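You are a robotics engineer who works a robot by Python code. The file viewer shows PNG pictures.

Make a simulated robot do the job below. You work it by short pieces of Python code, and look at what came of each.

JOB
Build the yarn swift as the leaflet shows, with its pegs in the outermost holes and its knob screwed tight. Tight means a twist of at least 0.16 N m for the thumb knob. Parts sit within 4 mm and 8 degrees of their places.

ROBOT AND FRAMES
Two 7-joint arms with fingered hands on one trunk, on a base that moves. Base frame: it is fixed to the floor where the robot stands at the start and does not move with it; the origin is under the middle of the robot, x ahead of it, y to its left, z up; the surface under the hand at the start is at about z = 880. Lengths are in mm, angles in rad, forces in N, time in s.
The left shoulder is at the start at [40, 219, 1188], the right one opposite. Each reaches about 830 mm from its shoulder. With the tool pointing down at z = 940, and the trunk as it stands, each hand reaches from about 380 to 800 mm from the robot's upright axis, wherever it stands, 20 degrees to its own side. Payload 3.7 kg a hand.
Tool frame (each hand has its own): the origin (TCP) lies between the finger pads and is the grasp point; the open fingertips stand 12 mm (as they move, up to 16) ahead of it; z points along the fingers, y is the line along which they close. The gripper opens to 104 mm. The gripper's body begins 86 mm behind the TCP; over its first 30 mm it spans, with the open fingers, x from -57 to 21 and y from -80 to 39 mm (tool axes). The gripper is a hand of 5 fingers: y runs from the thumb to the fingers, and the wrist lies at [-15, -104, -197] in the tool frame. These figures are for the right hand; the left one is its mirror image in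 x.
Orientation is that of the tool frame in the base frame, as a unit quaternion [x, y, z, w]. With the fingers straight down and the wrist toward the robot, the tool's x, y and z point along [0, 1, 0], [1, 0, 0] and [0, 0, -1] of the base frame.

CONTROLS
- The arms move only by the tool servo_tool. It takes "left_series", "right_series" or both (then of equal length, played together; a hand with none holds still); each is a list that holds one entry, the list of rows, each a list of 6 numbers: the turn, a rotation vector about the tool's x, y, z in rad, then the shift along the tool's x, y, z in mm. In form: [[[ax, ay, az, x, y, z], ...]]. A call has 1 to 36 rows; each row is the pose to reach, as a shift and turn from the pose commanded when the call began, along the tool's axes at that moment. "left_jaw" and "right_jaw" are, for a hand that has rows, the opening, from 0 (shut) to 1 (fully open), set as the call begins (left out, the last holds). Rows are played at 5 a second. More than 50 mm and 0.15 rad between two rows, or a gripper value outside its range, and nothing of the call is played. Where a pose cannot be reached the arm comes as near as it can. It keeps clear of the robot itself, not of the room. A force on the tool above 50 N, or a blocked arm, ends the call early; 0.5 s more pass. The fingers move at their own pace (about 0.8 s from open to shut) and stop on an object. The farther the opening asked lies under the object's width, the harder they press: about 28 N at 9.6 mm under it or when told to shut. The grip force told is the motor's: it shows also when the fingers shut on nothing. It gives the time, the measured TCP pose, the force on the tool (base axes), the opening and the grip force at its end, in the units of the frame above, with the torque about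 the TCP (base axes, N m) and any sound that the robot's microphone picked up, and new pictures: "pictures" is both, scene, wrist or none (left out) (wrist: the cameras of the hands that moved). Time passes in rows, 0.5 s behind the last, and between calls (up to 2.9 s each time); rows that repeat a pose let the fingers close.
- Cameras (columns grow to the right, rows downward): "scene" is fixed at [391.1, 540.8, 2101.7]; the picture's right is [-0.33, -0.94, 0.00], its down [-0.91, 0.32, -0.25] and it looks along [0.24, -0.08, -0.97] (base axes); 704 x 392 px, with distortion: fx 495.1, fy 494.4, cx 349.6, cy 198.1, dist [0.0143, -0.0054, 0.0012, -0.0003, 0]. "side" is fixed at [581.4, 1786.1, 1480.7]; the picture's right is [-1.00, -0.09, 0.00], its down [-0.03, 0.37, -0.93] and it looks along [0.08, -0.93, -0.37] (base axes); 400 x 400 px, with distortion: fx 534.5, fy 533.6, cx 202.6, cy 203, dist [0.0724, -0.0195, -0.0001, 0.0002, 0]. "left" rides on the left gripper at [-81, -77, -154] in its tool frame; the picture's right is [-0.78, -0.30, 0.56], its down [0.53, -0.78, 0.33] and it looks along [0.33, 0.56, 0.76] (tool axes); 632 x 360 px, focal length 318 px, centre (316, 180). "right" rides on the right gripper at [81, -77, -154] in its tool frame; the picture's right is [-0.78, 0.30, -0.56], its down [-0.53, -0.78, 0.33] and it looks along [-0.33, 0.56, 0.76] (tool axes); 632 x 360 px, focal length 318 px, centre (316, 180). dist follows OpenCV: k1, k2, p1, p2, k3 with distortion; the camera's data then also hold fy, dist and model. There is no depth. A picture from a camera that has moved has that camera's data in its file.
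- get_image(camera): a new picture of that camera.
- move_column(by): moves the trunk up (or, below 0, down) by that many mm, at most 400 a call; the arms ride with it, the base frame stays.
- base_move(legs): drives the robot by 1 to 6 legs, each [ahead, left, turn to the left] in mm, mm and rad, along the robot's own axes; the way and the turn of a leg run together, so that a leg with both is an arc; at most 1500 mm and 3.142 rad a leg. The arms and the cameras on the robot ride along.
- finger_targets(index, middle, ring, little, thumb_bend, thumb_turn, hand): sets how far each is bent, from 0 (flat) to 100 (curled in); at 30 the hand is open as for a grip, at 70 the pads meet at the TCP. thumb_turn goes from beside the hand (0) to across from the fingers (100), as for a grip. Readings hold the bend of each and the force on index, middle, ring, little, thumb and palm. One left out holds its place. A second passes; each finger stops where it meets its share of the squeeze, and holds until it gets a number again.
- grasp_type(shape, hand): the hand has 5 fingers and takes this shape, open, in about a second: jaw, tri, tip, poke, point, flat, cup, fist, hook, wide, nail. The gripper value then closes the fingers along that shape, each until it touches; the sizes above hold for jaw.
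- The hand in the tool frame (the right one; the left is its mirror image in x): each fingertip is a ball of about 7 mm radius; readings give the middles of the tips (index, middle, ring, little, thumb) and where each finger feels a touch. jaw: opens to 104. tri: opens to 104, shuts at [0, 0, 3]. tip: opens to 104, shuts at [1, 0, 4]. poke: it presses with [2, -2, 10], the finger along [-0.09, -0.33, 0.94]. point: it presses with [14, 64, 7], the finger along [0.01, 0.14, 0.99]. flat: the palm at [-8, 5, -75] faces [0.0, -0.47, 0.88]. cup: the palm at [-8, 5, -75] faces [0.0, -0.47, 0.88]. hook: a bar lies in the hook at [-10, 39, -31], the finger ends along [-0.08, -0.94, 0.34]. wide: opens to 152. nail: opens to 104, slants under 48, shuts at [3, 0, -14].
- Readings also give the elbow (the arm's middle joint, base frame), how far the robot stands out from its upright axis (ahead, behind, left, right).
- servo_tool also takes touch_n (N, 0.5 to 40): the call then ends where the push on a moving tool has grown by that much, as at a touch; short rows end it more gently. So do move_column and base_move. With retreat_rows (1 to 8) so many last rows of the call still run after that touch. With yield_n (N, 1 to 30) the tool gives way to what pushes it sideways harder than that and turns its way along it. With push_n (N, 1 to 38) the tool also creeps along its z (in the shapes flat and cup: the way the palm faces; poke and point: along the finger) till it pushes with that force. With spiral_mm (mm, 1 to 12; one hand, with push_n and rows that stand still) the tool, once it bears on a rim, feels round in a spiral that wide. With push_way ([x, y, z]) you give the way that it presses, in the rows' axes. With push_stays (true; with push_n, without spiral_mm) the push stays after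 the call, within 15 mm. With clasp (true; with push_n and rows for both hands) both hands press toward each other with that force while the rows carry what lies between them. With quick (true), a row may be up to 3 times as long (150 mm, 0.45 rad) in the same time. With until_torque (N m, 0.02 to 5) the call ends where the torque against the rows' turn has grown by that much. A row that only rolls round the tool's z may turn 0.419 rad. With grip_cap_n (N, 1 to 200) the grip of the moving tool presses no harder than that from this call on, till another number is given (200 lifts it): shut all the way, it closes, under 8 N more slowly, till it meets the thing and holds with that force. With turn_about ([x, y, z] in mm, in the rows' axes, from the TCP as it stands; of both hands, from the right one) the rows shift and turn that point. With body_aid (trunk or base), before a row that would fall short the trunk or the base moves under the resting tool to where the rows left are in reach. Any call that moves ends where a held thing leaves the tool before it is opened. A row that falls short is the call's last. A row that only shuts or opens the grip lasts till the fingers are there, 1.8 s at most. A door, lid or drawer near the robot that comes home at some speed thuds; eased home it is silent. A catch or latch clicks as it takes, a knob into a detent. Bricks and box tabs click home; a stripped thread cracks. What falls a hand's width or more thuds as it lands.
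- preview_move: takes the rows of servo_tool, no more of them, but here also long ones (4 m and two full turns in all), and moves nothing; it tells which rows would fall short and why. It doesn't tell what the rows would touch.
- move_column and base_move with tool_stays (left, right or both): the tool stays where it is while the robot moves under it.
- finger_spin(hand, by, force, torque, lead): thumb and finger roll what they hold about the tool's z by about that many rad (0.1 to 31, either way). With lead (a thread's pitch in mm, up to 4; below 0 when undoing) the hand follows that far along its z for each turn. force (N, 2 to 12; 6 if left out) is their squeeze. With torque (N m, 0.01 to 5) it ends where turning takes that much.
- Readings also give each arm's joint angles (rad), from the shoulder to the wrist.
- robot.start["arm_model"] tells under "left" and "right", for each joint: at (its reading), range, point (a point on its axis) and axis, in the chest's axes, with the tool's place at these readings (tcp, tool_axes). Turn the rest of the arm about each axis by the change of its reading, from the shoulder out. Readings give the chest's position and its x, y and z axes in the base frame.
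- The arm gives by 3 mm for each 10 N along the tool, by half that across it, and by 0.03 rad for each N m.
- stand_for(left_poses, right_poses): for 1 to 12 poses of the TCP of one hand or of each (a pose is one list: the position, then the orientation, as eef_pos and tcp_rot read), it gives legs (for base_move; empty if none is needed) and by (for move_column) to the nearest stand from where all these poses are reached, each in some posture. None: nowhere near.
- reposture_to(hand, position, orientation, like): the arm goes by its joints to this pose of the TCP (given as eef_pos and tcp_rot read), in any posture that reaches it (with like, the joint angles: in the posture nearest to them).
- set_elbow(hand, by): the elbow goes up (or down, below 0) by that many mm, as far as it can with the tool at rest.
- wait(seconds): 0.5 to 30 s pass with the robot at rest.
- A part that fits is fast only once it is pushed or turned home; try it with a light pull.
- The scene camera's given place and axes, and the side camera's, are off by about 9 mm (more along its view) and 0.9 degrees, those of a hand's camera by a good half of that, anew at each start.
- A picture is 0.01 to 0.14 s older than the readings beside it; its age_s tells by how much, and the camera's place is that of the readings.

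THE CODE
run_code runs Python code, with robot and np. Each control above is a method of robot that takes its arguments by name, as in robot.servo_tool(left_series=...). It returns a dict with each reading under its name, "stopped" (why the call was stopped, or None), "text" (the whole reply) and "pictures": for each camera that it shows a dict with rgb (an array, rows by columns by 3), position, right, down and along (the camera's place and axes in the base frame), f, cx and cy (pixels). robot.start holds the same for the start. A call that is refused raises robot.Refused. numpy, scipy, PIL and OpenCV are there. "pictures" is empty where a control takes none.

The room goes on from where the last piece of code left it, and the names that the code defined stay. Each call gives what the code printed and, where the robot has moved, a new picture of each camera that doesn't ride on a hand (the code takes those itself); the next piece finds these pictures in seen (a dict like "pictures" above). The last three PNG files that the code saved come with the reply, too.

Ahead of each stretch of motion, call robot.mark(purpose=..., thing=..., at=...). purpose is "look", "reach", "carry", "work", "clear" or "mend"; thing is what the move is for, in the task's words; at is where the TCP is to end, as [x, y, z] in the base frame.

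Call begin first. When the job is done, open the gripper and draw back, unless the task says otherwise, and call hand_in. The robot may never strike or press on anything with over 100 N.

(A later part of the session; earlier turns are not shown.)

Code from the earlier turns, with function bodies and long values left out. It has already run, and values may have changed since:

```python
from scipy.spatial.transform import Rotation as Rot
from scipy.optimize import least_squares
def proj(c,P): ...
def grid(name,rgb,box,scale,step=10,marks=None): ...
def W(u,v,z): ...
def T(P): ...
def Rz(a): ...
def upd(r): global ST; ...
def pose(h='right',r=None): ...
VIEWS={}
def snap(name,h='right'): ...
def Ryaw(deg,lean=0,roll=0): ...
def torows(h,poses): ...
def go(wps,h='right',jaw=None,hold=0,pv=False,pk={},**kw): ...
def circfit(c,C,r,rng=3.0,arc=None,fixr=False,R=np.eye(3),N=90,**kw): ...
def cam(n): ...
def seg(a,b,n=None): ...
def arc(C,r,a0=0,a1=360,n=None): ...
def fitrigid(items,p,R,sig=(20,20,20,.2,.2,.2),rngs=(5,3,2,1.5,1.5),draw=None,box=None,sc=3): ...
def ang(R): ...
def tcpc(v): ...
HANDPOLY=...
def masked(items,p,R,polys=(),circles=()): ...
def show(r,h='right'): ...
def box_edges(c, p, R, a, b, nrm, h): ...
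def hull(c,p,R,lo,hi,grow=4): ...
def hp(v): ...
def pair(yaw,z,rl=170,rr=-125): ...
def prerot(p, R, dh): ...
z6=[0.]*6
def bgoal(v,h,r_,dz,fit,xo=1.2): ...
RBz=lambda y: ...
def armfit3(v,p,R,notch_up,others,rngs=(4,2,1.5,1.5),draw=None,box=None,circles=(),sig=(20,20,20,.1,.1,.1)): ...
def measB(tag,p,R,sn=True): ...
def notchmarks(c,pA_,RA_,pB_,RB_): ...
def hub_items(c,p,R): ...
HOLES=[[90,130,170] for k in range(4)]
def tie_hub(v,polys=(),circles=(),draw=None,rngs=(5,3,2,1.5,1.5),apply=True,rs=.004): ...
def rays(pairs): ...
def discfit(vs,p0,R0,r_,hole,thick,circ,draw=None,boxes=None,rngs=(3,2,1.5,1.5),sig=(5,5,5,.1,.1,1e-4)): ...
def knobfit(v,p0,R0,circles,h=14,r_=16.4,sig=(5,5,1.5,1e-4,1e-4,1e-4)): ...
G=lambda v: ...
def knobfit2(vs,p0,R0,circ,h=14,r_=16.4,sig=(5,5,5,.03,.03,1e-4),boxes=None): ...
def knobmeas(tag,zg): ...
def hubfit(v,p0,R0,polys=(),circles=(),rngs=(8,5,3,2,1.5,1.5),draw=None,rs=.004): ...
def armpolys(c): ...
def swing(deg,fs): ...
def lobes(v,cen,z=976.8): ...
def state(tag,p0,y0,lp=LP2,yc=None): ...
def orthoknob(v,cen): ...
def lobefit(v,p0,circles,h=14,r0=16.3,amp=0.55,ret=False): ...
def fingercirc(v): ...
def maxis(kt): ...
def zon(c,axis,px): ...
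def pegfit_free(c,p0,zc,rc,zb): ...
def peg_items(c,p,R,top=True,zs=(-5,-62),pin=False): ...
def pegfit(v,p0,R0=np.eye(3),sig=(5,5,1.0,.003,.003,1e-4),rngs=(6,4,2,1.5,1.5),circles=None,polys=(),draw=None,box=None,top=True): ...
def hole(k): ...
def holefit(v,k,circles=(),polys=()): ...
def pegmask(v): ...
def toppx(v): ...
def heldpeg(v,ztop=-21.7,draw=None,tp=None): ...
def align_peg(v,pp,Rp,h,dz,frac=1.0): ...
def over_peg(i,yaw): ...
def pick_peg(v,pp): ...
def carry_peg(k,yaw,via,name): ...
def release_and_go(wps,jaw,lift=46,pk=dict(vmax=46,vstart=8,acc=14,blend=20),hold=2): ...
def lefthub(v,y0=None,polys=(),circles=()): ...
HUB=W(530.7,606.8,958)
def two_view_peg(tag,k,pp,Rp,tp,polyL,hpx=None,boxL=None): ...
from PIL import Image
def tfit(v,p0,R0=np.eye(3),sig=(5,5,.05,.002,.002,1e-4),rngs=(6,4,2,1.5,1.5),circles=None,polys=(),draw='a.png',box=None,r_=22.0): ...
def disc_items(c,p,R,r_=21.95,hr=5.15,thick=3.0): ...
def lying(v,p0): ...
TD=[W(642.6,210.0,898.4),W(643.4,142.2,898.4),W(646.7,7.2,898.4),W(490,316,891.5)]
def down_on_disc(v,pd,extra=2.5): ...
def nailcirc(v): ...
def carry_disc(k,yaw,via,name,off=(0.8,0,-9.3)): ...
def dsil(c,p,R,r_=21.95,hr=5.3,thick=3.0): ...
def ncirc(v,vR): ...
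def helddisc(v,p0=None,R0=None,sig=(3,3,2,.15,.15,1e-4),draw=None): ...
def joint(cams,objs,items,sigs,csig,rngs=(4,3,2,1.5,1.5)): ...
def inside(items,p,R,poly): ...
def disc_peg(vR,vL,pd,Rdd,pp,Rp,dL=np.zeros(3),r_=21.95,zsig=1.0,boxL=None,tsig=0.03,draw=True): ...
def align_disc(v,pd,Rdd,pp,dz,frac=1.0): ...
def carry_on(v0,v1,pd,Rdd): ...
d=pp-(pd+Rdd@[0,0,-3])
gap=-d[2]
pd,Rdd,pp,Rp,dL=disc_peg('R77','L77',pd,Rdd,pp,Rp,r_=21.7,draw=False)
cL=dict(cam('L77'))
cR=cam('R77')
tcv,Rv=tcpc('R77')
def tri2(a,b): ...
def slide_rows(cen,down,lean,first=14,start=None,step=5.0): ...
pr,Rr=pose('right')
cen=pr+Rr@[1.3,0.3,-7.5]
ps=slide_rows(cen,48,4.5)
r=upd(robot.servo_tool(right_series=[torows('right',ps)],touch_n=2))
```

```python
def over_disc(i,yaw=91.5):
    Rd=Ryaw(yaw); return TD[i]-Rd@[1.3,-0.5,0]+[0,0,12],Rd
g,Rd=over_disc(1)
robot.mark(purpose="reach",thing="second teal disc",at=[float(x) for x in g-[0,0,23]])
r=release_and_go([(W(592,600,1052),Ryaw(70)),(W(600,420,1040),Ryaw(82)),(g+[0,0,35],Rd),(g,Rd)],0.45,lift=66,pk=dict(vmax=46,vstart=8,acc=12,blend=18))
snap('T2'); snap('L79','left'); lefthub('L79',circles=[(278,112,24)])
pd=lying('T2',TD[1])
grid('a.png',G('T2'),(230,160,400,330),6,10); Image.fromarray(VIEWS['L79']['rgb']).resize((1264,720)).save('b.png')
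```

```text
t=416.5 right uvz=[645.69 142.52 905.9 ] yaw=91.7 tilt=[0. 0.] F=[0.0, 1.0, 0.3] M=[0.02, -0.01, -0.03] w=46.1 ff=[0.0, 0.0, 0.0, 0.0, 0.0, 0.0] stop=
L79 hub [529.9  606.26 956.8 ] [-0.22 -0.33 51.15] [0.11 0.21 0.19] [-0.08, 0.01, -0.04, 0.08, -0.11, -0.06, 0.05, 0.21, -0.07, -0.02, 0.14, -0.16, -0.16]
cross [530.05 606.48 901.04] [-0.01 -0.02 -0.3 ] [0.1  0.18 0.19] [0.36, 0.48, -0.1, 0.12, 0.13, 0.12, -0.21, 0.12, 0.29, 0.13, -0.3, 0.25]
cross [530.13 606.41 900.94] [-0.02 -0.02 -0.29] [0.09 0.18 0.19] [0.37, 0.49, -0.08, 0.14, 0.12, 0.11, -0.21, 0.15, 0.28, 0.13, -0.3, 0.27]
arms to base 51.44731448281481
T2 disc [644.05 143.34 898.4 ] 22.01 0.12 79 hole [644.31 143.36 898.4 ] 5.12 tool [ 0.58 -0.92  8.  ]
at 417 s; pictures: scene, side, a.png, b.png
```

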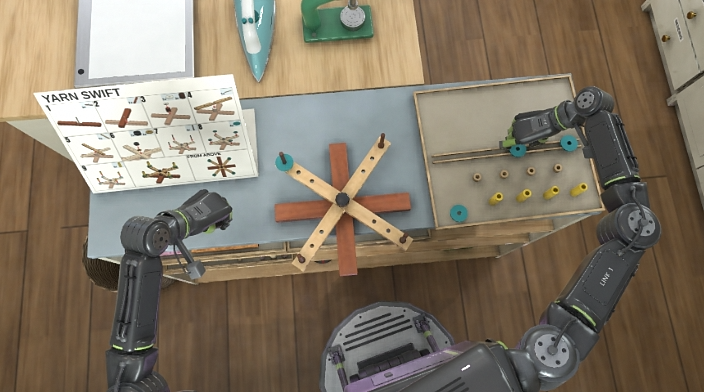

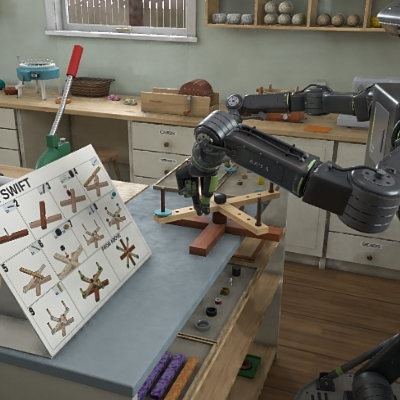

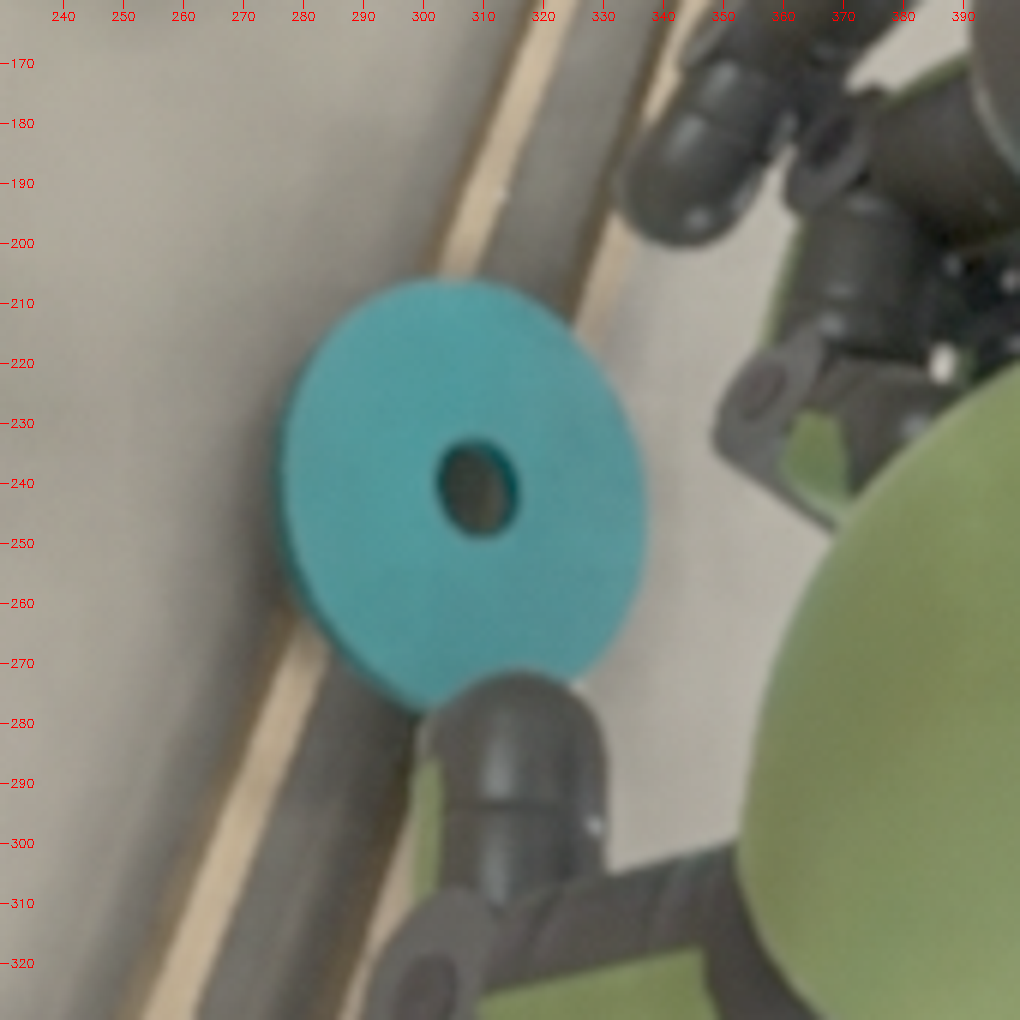

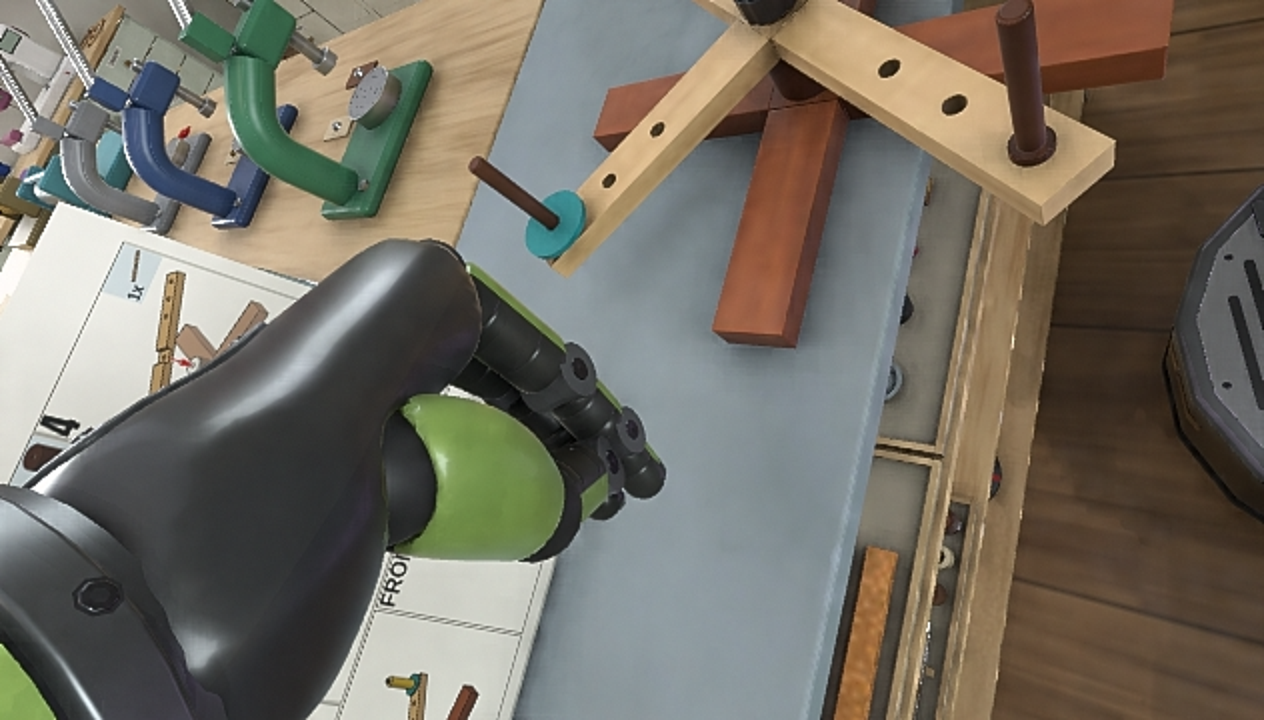

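```python
def pick_disc(v,pd,depth=11.3,push=None):
    tcv,Rv=tcpc(v); t=Rv.T@(pd-tcv); dx,dy=t[0]-1.3,t[1]+0.5; D=t[2]+depth
    zs=list(np.linspace(0,D-3,int(np.ceil((D-3)/5))+1)[1:])+[D-1,D]
    rows=[[0,0,0,float(dx*min(1,z/8)),float(dy*min(1,z/8)),float(z)] for z in zs]
    r=upd(robot.servo_tool(right_series=[rows],touch_n=2)); show(r)
    return r
r=pick_disc('T2',pd)
snap('T2b'); grid('a.png',G('T2b'),(250,160,400,330),6,10)
c=cam('T2b'); tcv,Rv=tcpc('T2b'); C,r_,e,n=circfit(c,pd,21.9,rng=4); print(Rv.T@(C-tcv),r_)
c=cam('T1b'); tcv,Rv=tcpc('T1b'); C,r_,e,n=circfit(c,TD[0],21.9,rng=4); print(Rv.T@(C-tcv),r_)
```

```text
t=417.9 right uvz=[646.03 142.4  887.3 ] yaw=91.7 tilt=[0. 0.] F=[0.5, -0.5, -0.1] M=[-0.01, -0.01, 0.05] w=46.1 ff=[0.1, 0.0, 0.1, 0.1, 0.0, 0.0] stop=
[  1.73  -1.61 -10.58] 22.084945335677336
[ -0.07  -1.47 -11.26] 22.061111433874707
at 418 s; pictures: scene, side, a.png
```

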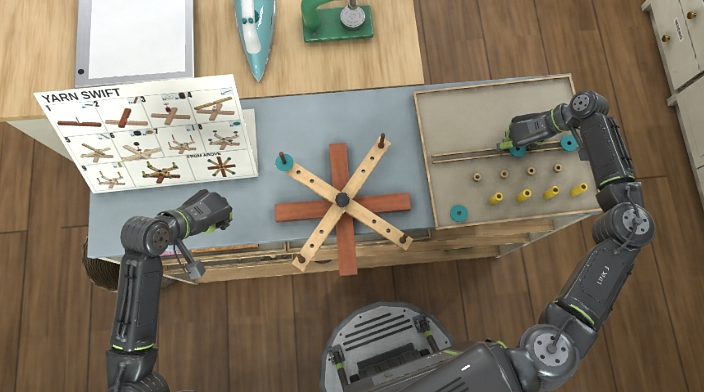

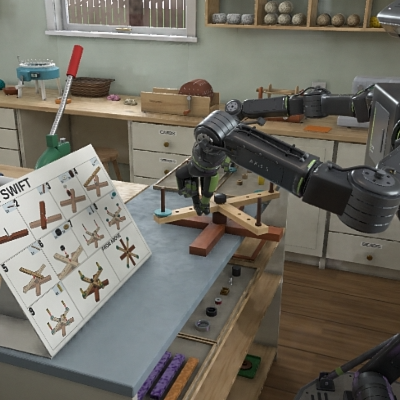

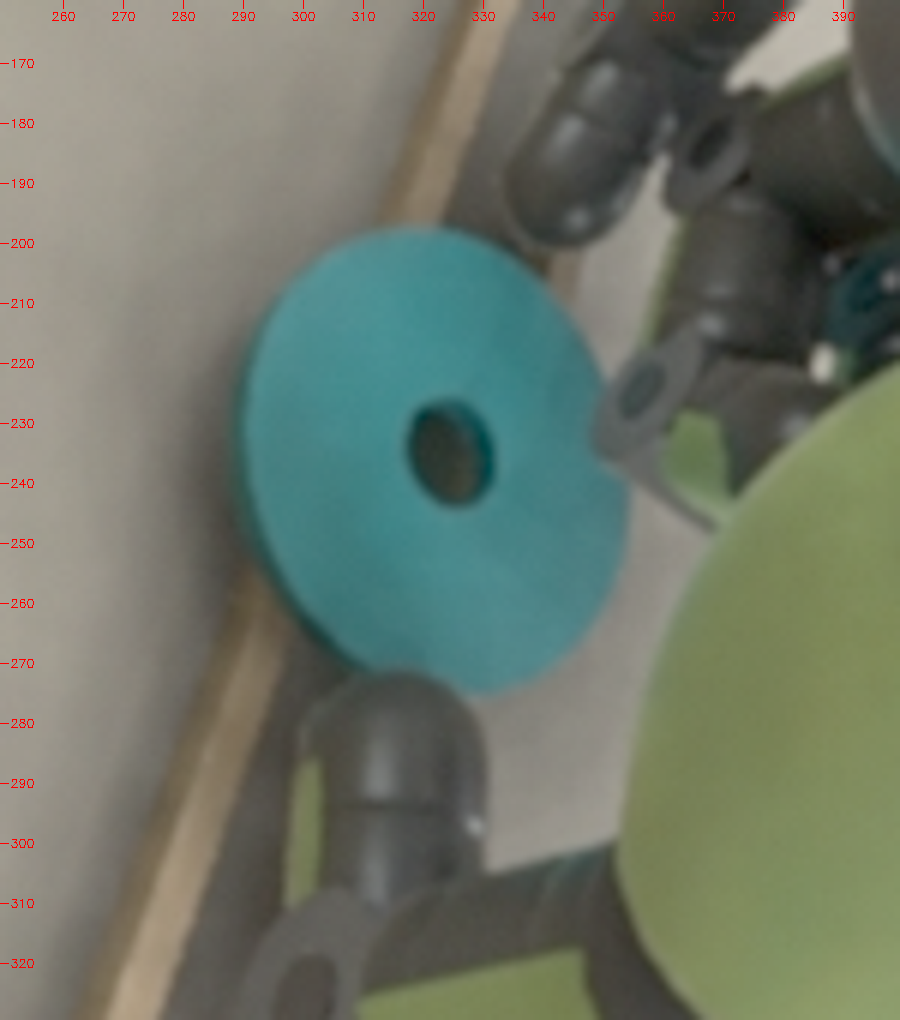

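```python
r=upd(robot.servo_tool(right_series=[[z6]],right_jaw=0,grip_cap_n=5)); show(r)
ff=r['right_finger forces']; assert ff[0]>2 and ff[4]>2 and 34<r['right_width']<44
r=carry_disc(1,70,[(W(600,220,1000),Ryaw(86)),(W(470,410,1042),Ryaw(72))],"second teal disc",off=(1.3,0.3,-9.0))
snap('R80')
pd,Rdd=helddisc('R80',draw='b.png')
Image.fromarray(G('R80')).resize((1264,720)).save('c.png')
```

```text
t=419.0 right uvz=[646.51 142.93 888.1 ] yaw=91.7 tilt=[0. 0.] F=[0.18, -0.06, 0.93] M=[0.03, -0.01, 0.03] w=37.3 ff=[3.9, 0.0, 0.1, 0.0, 4.2, 0.0] stop=
    right_touch: [[3.4, 20.8, -9.4], -, -, -, [4.4, -21.9, -9.6]]
t=423.6 right uvz=[ 426.15  473.98 1026.7 ] yaw=70.1 tilt=[-0.51 -0.08] F=[-0.4, -0.3, 0.4] M=[-0.01, 0.03, 0.02] w=35.8 ff=[2.5, 0.0, 0.1, 0.0, 2.5, 0.1] stop=
    right_touch: [[4.2, 22.3, -7.1], -, -, -, [3.5, -21.6, -8.6]]
[[1.9, 25.5, -14.1], [-10.0, -4.3, -53.9], [-25.5, -5.8, -62.2], [-37.2, -6.8, -65.5], [1.4, -27.0, -13.8]]
R80 disc top [ 422.67  475.38 1035.41] tilt [2.19 3.55] [0.39 0.13 0.56 0.56 0.48] [-0.03, -0.03] tool [ 3.27 -0.3  -7.78]
at 424 s; pictures: scene, side, b.png, c.png
```

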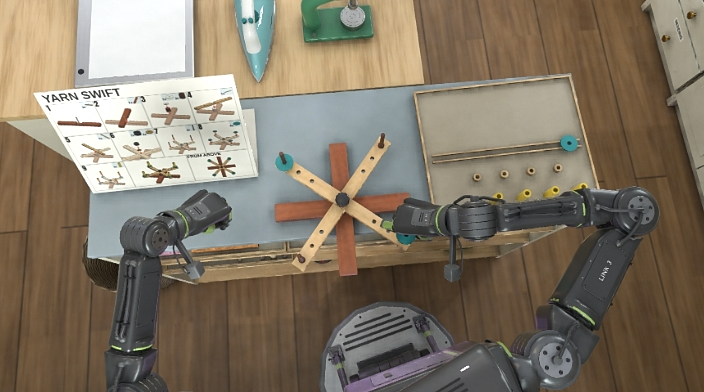

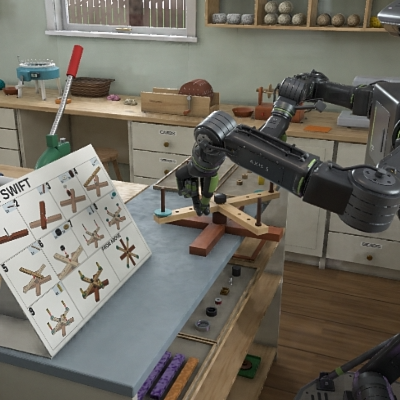

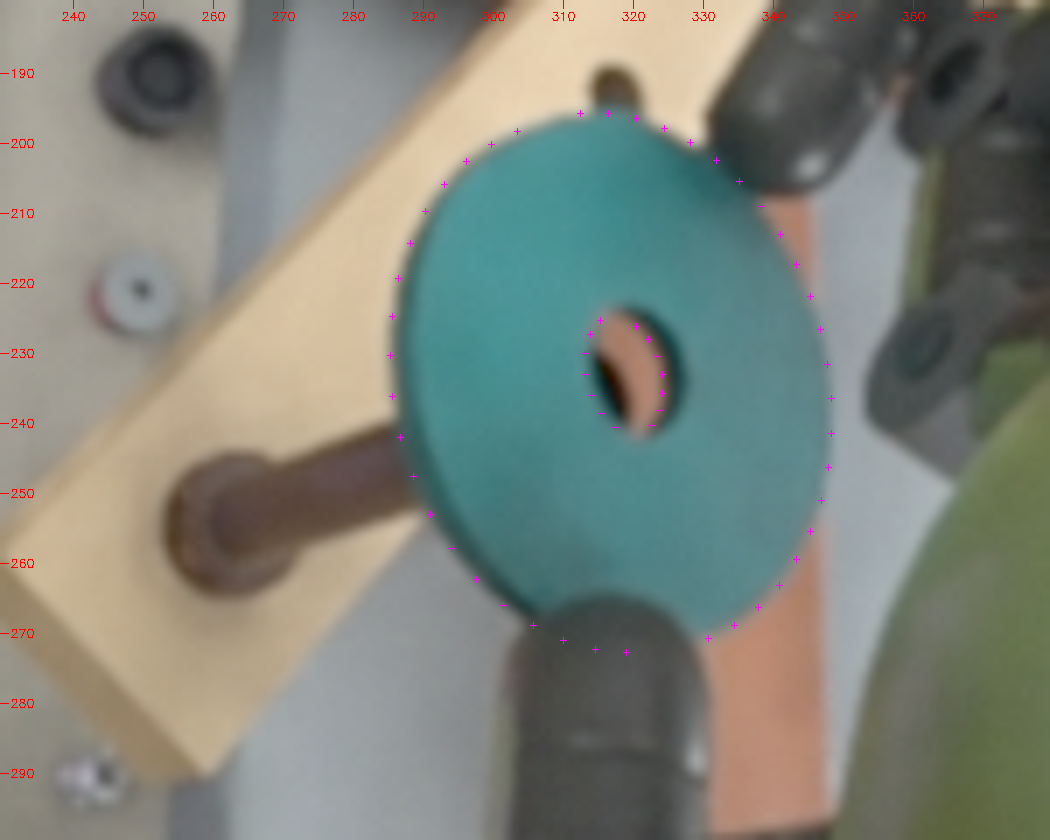

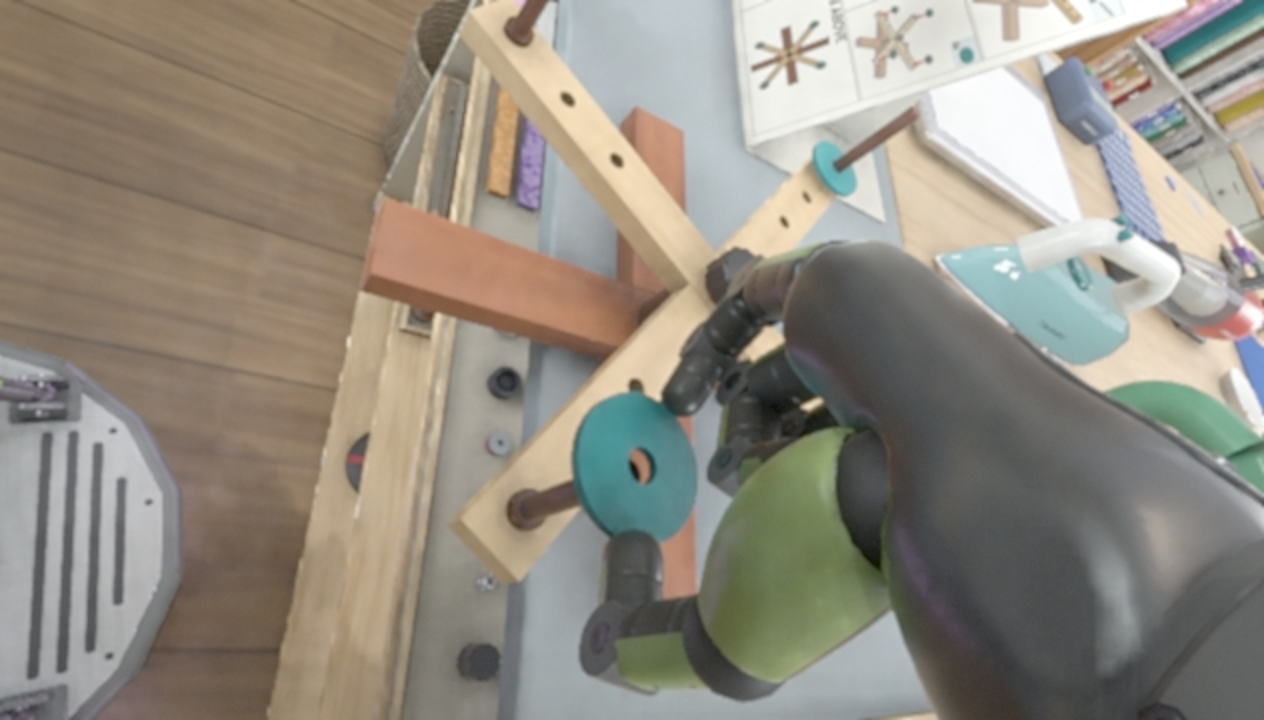

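```python
DISCON=[3]
def others(v,k):
    c=cam(v); pl=[]
    for j in range(4):
        pl.append(hull(c,hole(j),np.eye(3),(-9,-9,0),(9,9,75)))
        if j in DISCON: pl.append(hull(c,hole(j),np.eye(3),(-23,-23,2),(23,23,8)))
    return pl
def single(v,k,pd,Rdd,pp=None):
    cR=cam(v); qd=proj(cR,pd+arc((0,0,-1.5),24,n=40)[0]@Rdd.T)
    h,ph,Rh=holefit(v,k,polys=[qd.tolist(),HANDPOLY+[[12,0]]]+others(v,k))
    Rp=Rot.align_vectors([Rh[:,2]],[[0,0,1]])[0].as_matrix()
    return disc_peg(v,None,pd,Rdd,h+Rp@[0,0,71.4],Rp,r_=21.73,zsig=0.3,tsig=0.003)
pd,Rdd,pp,Rp,_=single('R80',1,pd,Rdd)
```

```text
R80 hub [531.65 606.01 956.04] [ 0.3  -0.21 51.5 ] [0.21 0.12 0.28] [0.12, -0.17, 0.18, -0.36, -0.28, -0.1, 1.25, -0.03, 0.14, -0.14, 0.26, -0.61, -0.19]
hole [425.81 472.98 955.42]
top pts 19
disc [ 421.83  474.98 1036.66] [2.16 3.31] tool [ 3.92 -0.96 -9.03] | peg [ 424.09  474.95 1026.64] [0.13 0.08] | disc bottom - peg top [-2.46  0.1   7.02] sd [0.42 0.17 0.59] dL [0. 0. 0.] [0.0, -0.01, -0.44, 0.46, 0.01, 0.01]
at 424 s; pictures: a.png
```

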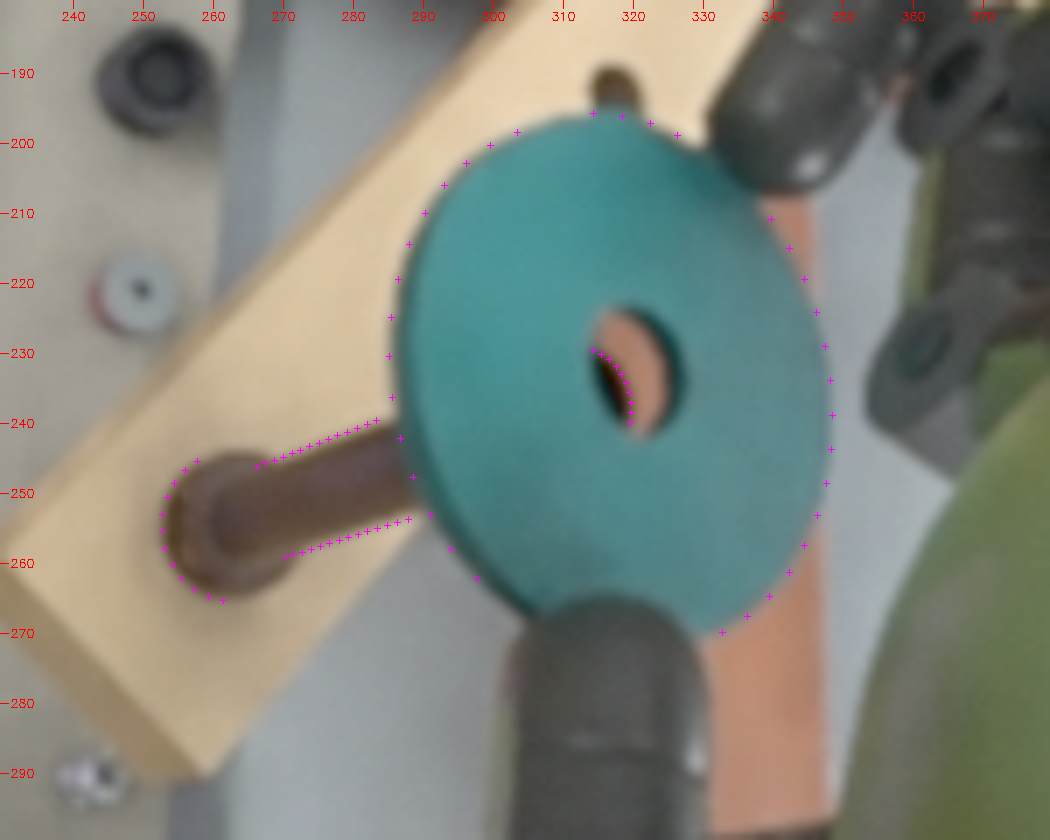

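```python
v='R80'; cR=cam(v); qd=proj(cR,pd+arc((0,0,-1.5),24,n=40)[0]@Rdd.T)
h,ph,Rh=holefit(v,1,polys=[qd.tolist(),HANDPOLY+[[12,0]]]+others(v,1))
its=hub_items(cR,ph,Rh)
grid('a.png',G(v),(210,0,450,310),4,20,marks=np.vstack([proj(cR,ph+it[1][0][::2]@Rh.T) for it in its]))
```

```text
R80 hub [531.65 606.01 956.04] [ 0.3  -0.21 51.5 ] [0.21 0.12 0.28] [0.12, -0.17, 0.18, -0.36, -0.28, -0.1, 1.25, -0.03, 0.14, -0.14, 0.26, -0.61, -0.19]
hole [425.81 472.98 955.42]
at 424 s; pictures: a.png
```

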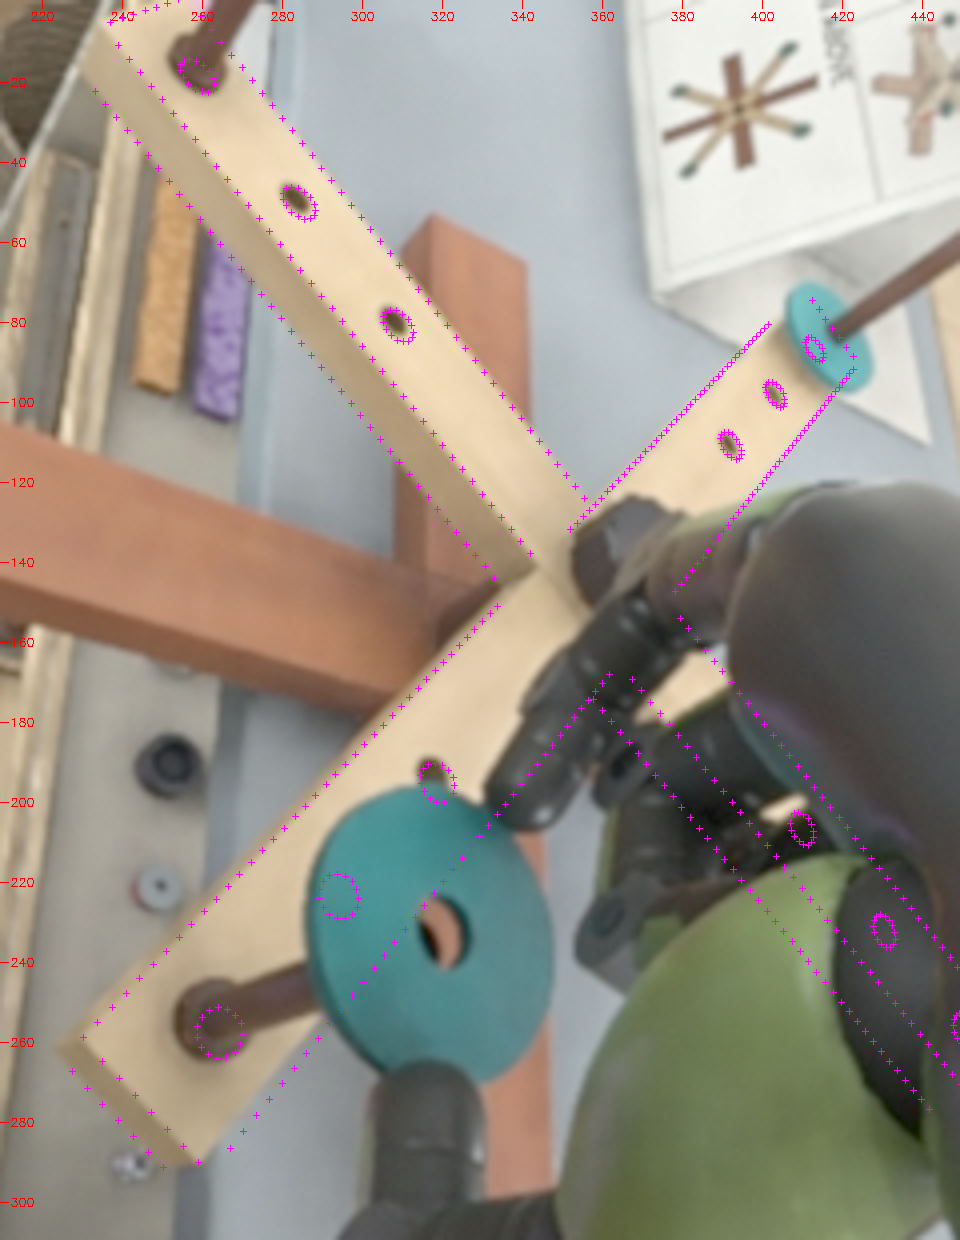

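```python
def arm_items(c,H,R,k,far=True):
    """items of the arm through hole k, with the hole as origin; R is the hub's turn"""
    its=[]; o=Rz(k*np.pi/2)@np.array([0,170.,0]); p=H-R@o
    for j in ([k,(k+2)%4] if far else [k]):
        Q=Rz(j*np.pi/2)
        for sx in (1,-1):
            its+=box_edges(c,p,R,Q@(16*sx,22,0),Q@(16*sx,186,0),Q@(sx,0,0),16)
            n=R@Q@np.array([sx,0,0.]); d=c['position']-(p+R@Q@np.array([16*sx,120,0.])); s_=d@n/np.linalg.norm(d)
            if 0.02<s_ and len(its[-1:])and len(box_edges(c,p,R,Q@(16*sx,22,0),Q@(16*sx,186,0),Q@(sx,0,0),16))==1:
                its[-1]=(c,seg(Q@np.array((16*sx,22,-16.)),Q@np.array((16*sx,186,-16.)),n=60))
        its+=box_edges(c,p,R,Q@(-13,190,0),Q@(13,190,0),Q@(0,1,0),16)
        for y in HOLES[j]:
            if abs(y-170)>1: its.append((c,arc(Q@np.array((0,y,0.)),4.95 if c['hand']=='left' else 4.8,n=30)))
    return [(it[0],(it[1][0]-o,it[1][1])) for it in its]
def armfit(v,k,H0,R0,polys=(),circles=(),draw=None,box=(210,0,450,310),far=True,sc=4):
    c=cam(v); tcv,Rv=tcpc(v); st=VIEWS[v]['st']; q=proj(c,[HUB+[0,0,10],HUB+[0,0,19]]); kr=c['f']*21/max(60,(HUB+[0,0,15]-c['position'])@c['along'])*1.25
    its=masked(arm_items(c,H0,R0,k,far),H0,R0,[hp(v)]+list(polys),[(a,b,kr) for a,b in q]+list(circles))
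    p,R,sdv,er=fitrigid(its,H0,R0,sig=(6,6,4,.008,.008,.03),rngs=(4,3,2,1.5,1.5))
    if draw: grid(draw,G(v),box,sc,20,marks=np.vstack([proj(c,p+it[1][0][::2]@R.T) for it in its]))
    print(v,'hole',T(p),ang(R),sdv[:3],er); return p,R
NAILPOLY=[[328,205],[333,180],[355,150],[372,130],[400,120],[420,230],[360,330],[290,345],[288,300],[300,295],[301,265],[330,262],[352,250],[352,215]]
H1,R1=armfit('R80',1,pp-[0,0,70.5],RBz(51.0),polys=[qd.tolist(),NAILPOLY]+others('R80',1),draw='a.png')
H1,R1=armfit('R80',1,pp-[0,0,70.5],RBz(51.0),polys=[qd.tolist(),NAILPOLY]+others('R80',1),far=False)
for v_,pdv in (('R76',W(637.75,738.25,1034.67)),('R75',W(635.15,739.33,1036.41))):
    q_=proj(cam(v_),pdv+arc((0,0,-1.5),24,n=40)[0]); armfit(v_,3,W(637.5,738.3,957),RBz(51.0),polys=[q_.tolist(),NAILPOLY]+others(v_,3),draw='b.png',box=(120,190,360,360))
```

```text
R80 hole [426.25 473.24 954.04] [-0.05 -0.3  51.49] [0.58 0.17 1.53] [-0.07, 1.5, -0.12, 0.15, -0.11, 0.08, -0.5, -0.41]
R80 hole [430.58 475.79 940.5 ] [-0.24 -0.06 51.07] [0.62 0.12 1.51] [-0.02, 0.28, -0.03, 0.01]
R76 hole [636.86 738.89 957.92] [-0.06  0.07 50.94] [0.22 0.14 0.68] [0.06, -0.02, 0.04, -0.04]
R75 hole [636.43 738.02 956.77] [ 0.07  0.11 50.96] [0.22 0.16 0.65] [0.11, -0.04, 0.13, -0.11]
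at 424 s; pictures: a.png, b.png
```

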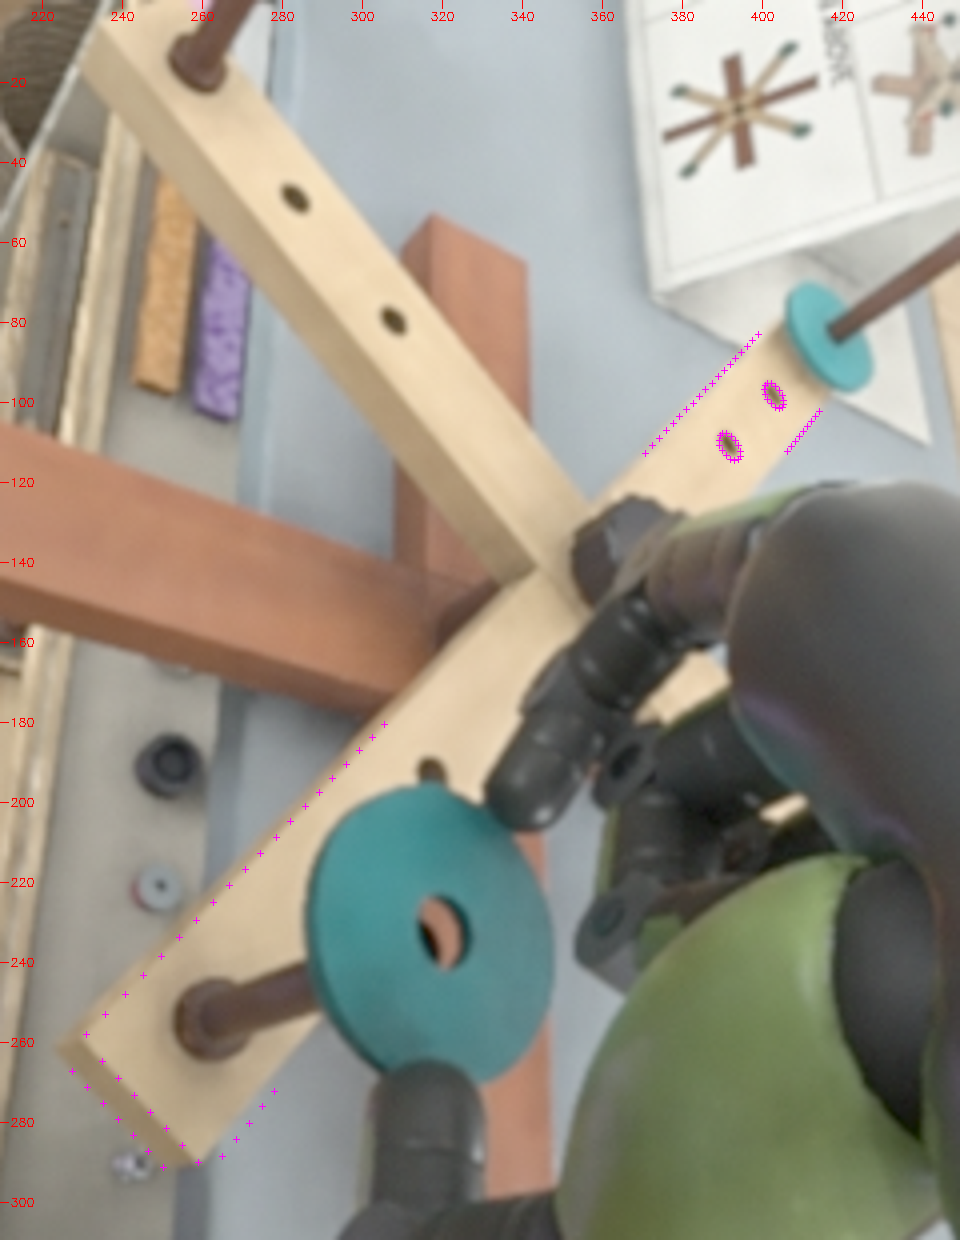

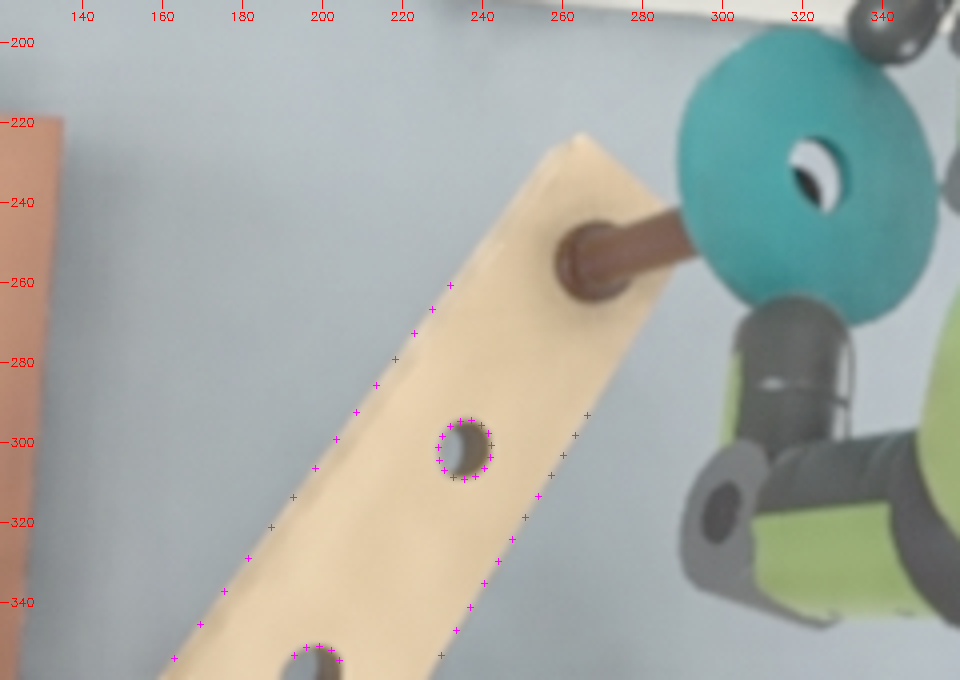

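```python
def top_items(c,H,R,k,js):
    its=[]; o=Rz(k*np.pi/2)@np.array([0,170.,0]); p=H-R@o
    for j in js:
        Q=Rz(j*np.pi/2)
        for sx in (1,-1): its.append((c,seg(Q@np.array((16*sx,22,0.)),Q@np.array((16*sx,186,0.)),n=60)))
        its.append((c,seg(Q@np.array((-13,190,0.)),Q@np.array((13,190,0.)),n=16)))
        for y in HOLES[j]:
            if abs(y-170)>1: its.append((c,arc(Q@np.array((0,y,0.)),4.8,n=30)))
    return [(it[0],(it[1][0]-o,it[1][1])) for it in its]
def topfit(v,k,H0,R0,js,polys=(),circles=(),draw=None,box=(210,0,450,310),sc=4,rngs=(2.5,2,1.5,1.5)):
    c=cam(v); q=proj(c,[HUB+[0,0,10],HUB+[0,0,19]]); kr=c['f']*21/max(60,(HUB+[0,0,15]-c['position'])@c['along'])*1.0
    its=masked(top_items(c,H0,R0,k,js),H0,R0,[hp(v)]+list(polys),[(a,b,kr) for a,b in q]+list(circles))
    p,R,sdv,er=fitrigid(its,H0,R0,sig=(6,6,4,.008,.008,.03),rngs=rngs)
    if draw: grid(draw,G(v),box,sc,20,marks=np.vstack([proj(c,p+it[1][0][::2]@R.T) for it in its]))
    print(v,'hole',T(p),ang(R),sdv[:3],er); return p,R
pl=[qd.tolist(),NAILPOLY]+others('R80',1)
H1,R1=topfit('R80',1,pp-[0,0,70.5],RBz(51.0),(1,3),polys=pl)
H1,R1=topfit('R80',1,H1,R1,(1,0,3),polys=pl,draw='a.png')
```

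```text
R80 hole [423.26 474.39 956.61] [-0.11  0.06 51.08] [0.47 0.12 1.13] [-0.01, 0.12, 0.0, 0.39, -0.62, -0.53, -0.42]
R80 hole [423.42 474.45 956.17] [-0.07 -0.06 51.12] [0.26 0.09 0.59] [0.01, 0.03, 0.02, 0.21, -0.14, -0.62, -0.51, 0.46, -0.54, -0.5, -0.33]
at 424 s; pictures: a.png
```

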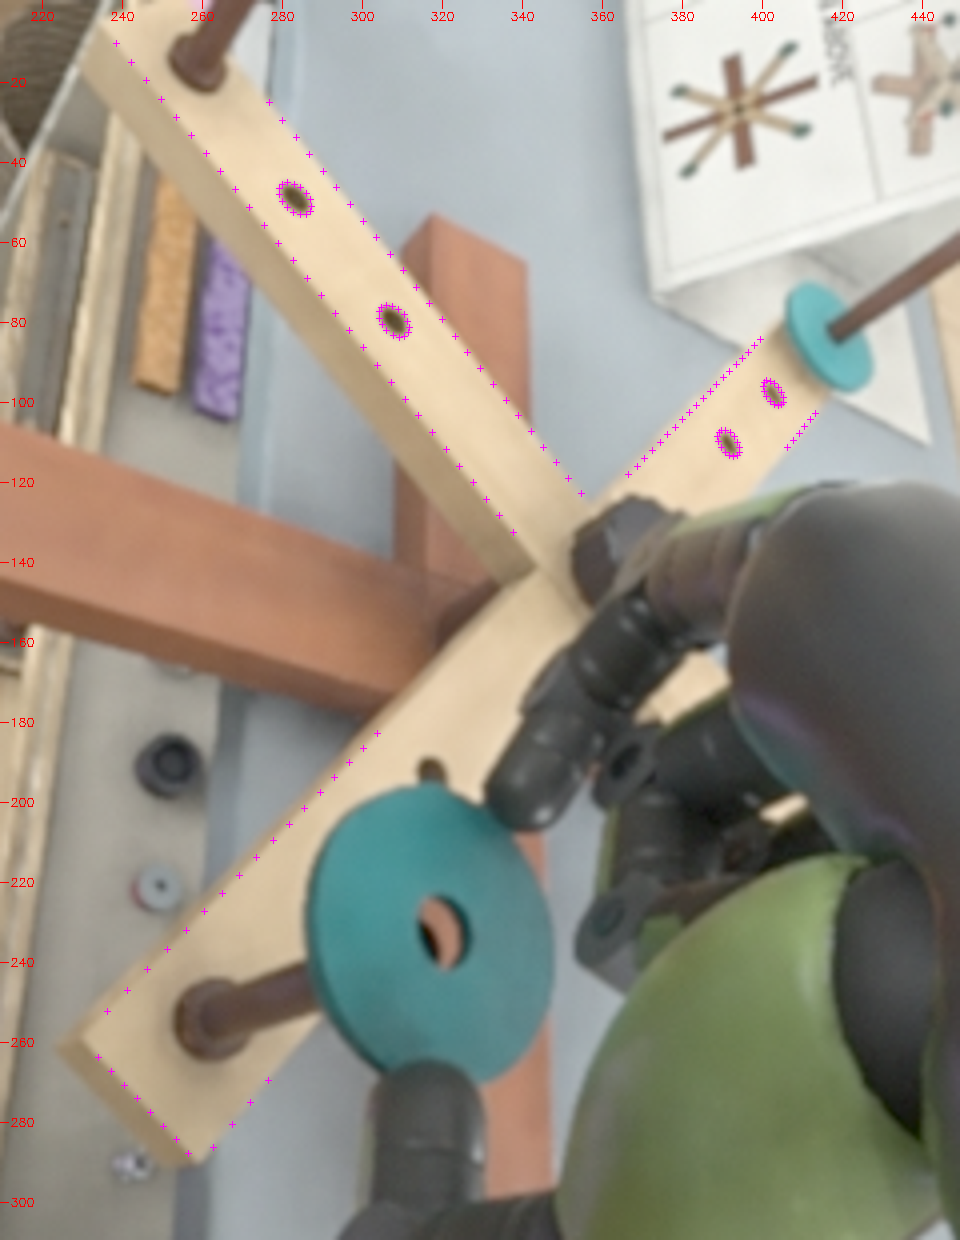

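```python
pd,Rdd,pp,Rp,_=disc_peg('R80',None,pd,Rdd,H1+[0,0,71.3],np.eye(3),r_=21.73,zsig=0.3,tsig=0.003,draw=False)
g,Rg=align_disc('R80',pd,Rdd,pp,1.8,frac=0.35)
r=go([(g,Rg)],pk=dict(vmax=4,wmax=0.025,vstart=2,vend=1.5,acc=1.5))
snap('R81'); pd,Rdd=carry_on('R80','R81',pd,Rdd); pd,Rdd=helddisc('R81',pd,Rdd)
qd=proj(cam('R81'),pd+arc((0,0,-1.5),24,n=40)[0]@Rdd.T)
_,_,pq,_,_=disc_peg('R81',None,pd,Rdd,pp,Rp,r_=21.73,zsig=1.0,tsig=0.003,draw=False)
H2,R2=topfit('R81',1,pq-[0,0,71],R1,(1,0,3),polys=[qd.tolist(),NAILPOLY]+others('R81',1))
pd,Rdd,pp,Rp,_=disc_peg('R81',None,pd,Rdd,H2+[0,0,71.3],np.eye(3),r_=21.73,zsig=0.3,tsig=0.003)
```

```text
top pts 20
disc [ 421.83  474.98 1036.65] [2.16 3.31] tool [ 3.91 -0.96 -9.03] | peg [ 423.68  474.94 1027.18] [-0.04 -0.02] | disc bottom - peg top [-2.04  0.11  6.48] sd [0.42 0.17 0.58] dL [0. 0. 0.] [-0.0, -0.01, -0.49, 0.44, -0.02, -0.02]
t=424.5 right uvz=[ 427.63  471.77 1024.6 ] yaw=70.2 tilt=[-0.4  -1.31] F=[0.3, -0.2, -0.3] M=[-0.01, -0.01, -0.01] w=35.8 ff=[2.5, 0.0, 0.0, 0.0, 2.5, 0.1] stop=
    right_touch: [[5.1, 22.2, -6.8], -, -, -, [4.5, -21.8, -9.0]]
R81 disc top [ 424.21  475.03 1032.19] tilt [1.34 2.41] [0.36 0.11 0.5  0.48 0.44] [0.01, -0.0] tool [ 3.1  -0.19 -7.45]
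top pts 25
disc [ 423.26  474.62 1033.53] [1.37 2.33] tool [ 3.82 -0.88 -8.81] | peg [ 424.95  475.67 1026.36] [-0.02  0.19] | disc bottom - peg top [-1.83 -1.01  4.17] sd [0.57 0.16 0.77] dL [0. 0. 0.] [0.01, 0.01, -0.44, 0.42, 0.08, 0.04]
R81 hole [423.87 474.94 956.38] [-0.09 -0.1  51.08] [0.25 0.09 0.57] [0.01, -0.03, 0.01, 0.21, -0.13, -0.51, -0.48, 0.19, -0.11, -0.43, -0.29]
top pts 25
disc [ 423.26  474.62 1033.53] [1.37 2.33] tool [ 3.82 -0.88 -8.81] | peg [ 424.22  475.36 1027.42] [0.01 0.01] | disc bottom - peg top [-1.1  -0.7   3.11] sd [0.43 0.15 0.58] dL [0. 0. 0.] [0.01, 0.01, -0.5, 0.44, -0.0, -0.01]
at 425 s; pictures: scene, side, a.png
```

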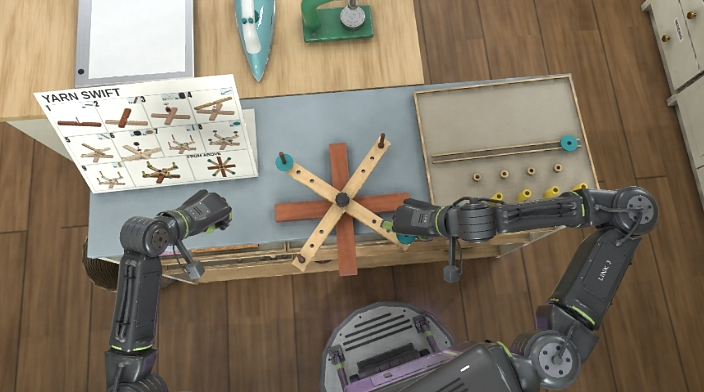

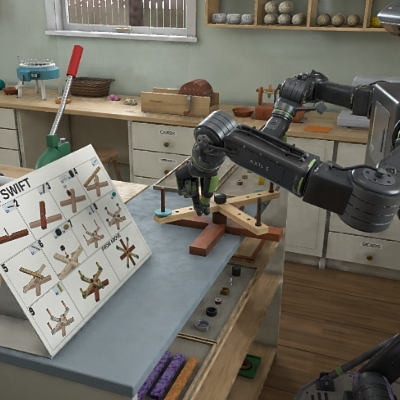

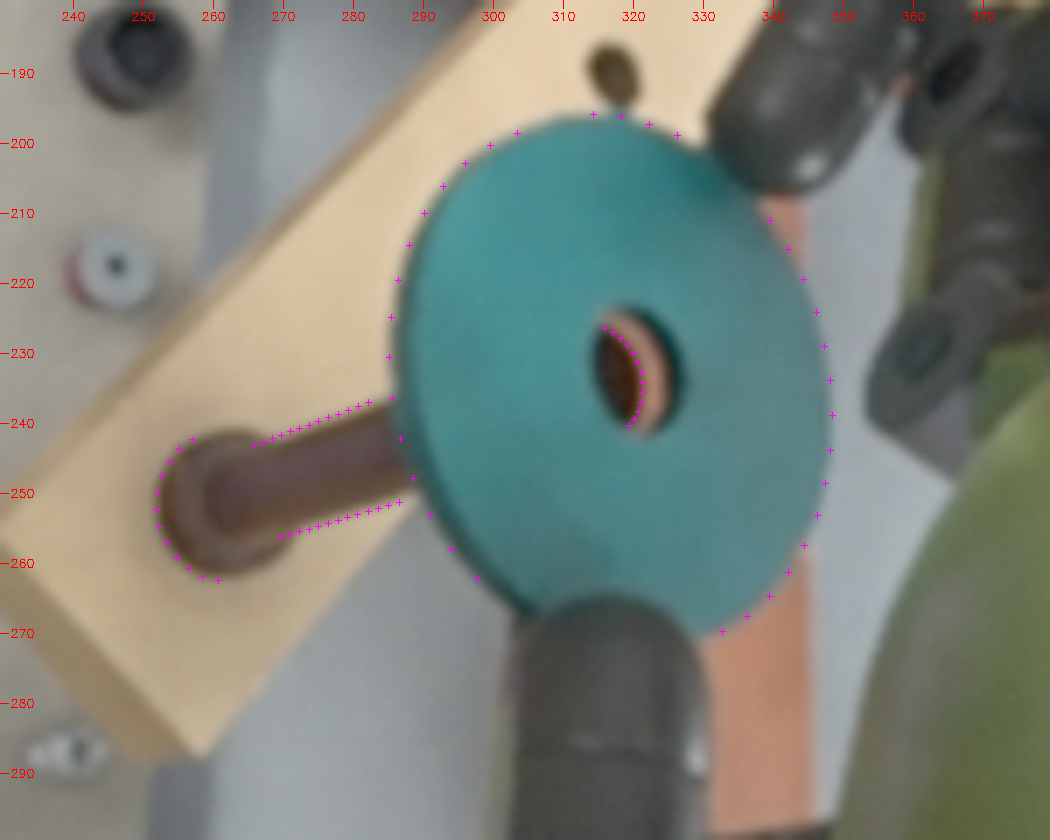

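```python
def thread_on(pd,Rdd,pp,name,depth=10.5):
    pr,Rr=pose('right'); d=pp-(pd+Rdd@[0,0,-3]); gap=-d[2]; d[2]=0
    robot.mark(purpose="work",thing=name,at=[float(x) for x in pr+d-[0,0,gap+61]])
    zs=[gap*0.15,gap*0.5,gap,gap+2,gap+4.5,gap+7.5,gap+depth]
    ps=[(pr+d+[0,0,-z],Rr) for z in zs]
    r=upd(robot.servo_tool(right_series=[torows('right',ps)],touch_n=2)); show(r); print(r['right_fingertips']); return r
r=thread_on(pd,Rdd,pp,"second teal disc")
snap('R82'); grid('a.png',G('R82'),(230,180,380,300),7,10)
```

```text
t=426.3 right uvz=[ 429.03  473.57 1011.1 ] yaw=70.2 tilt=[-0.4  -1.31] F=[0.2, 0.3, -0.4] M=[-0.03, 0.01, -0.02] w=35.8 ff=[2.6, 0.0, 0.0, 0.0, 2.3, 0.1] stop=
    right_touch: [[5.1, 21.9, -6.9], -, -, -, [3.6, -22.0, -7.3]]
[[1.9, 25.5, -14.1], [-10.0, -4.3, -53.9], [-25.5, -5.8, -62.2], [-37.2, -6.8, -65.5], [1.4, -27.0, -13.8]]
at 426 s; pictures: scene, side, a.png
```

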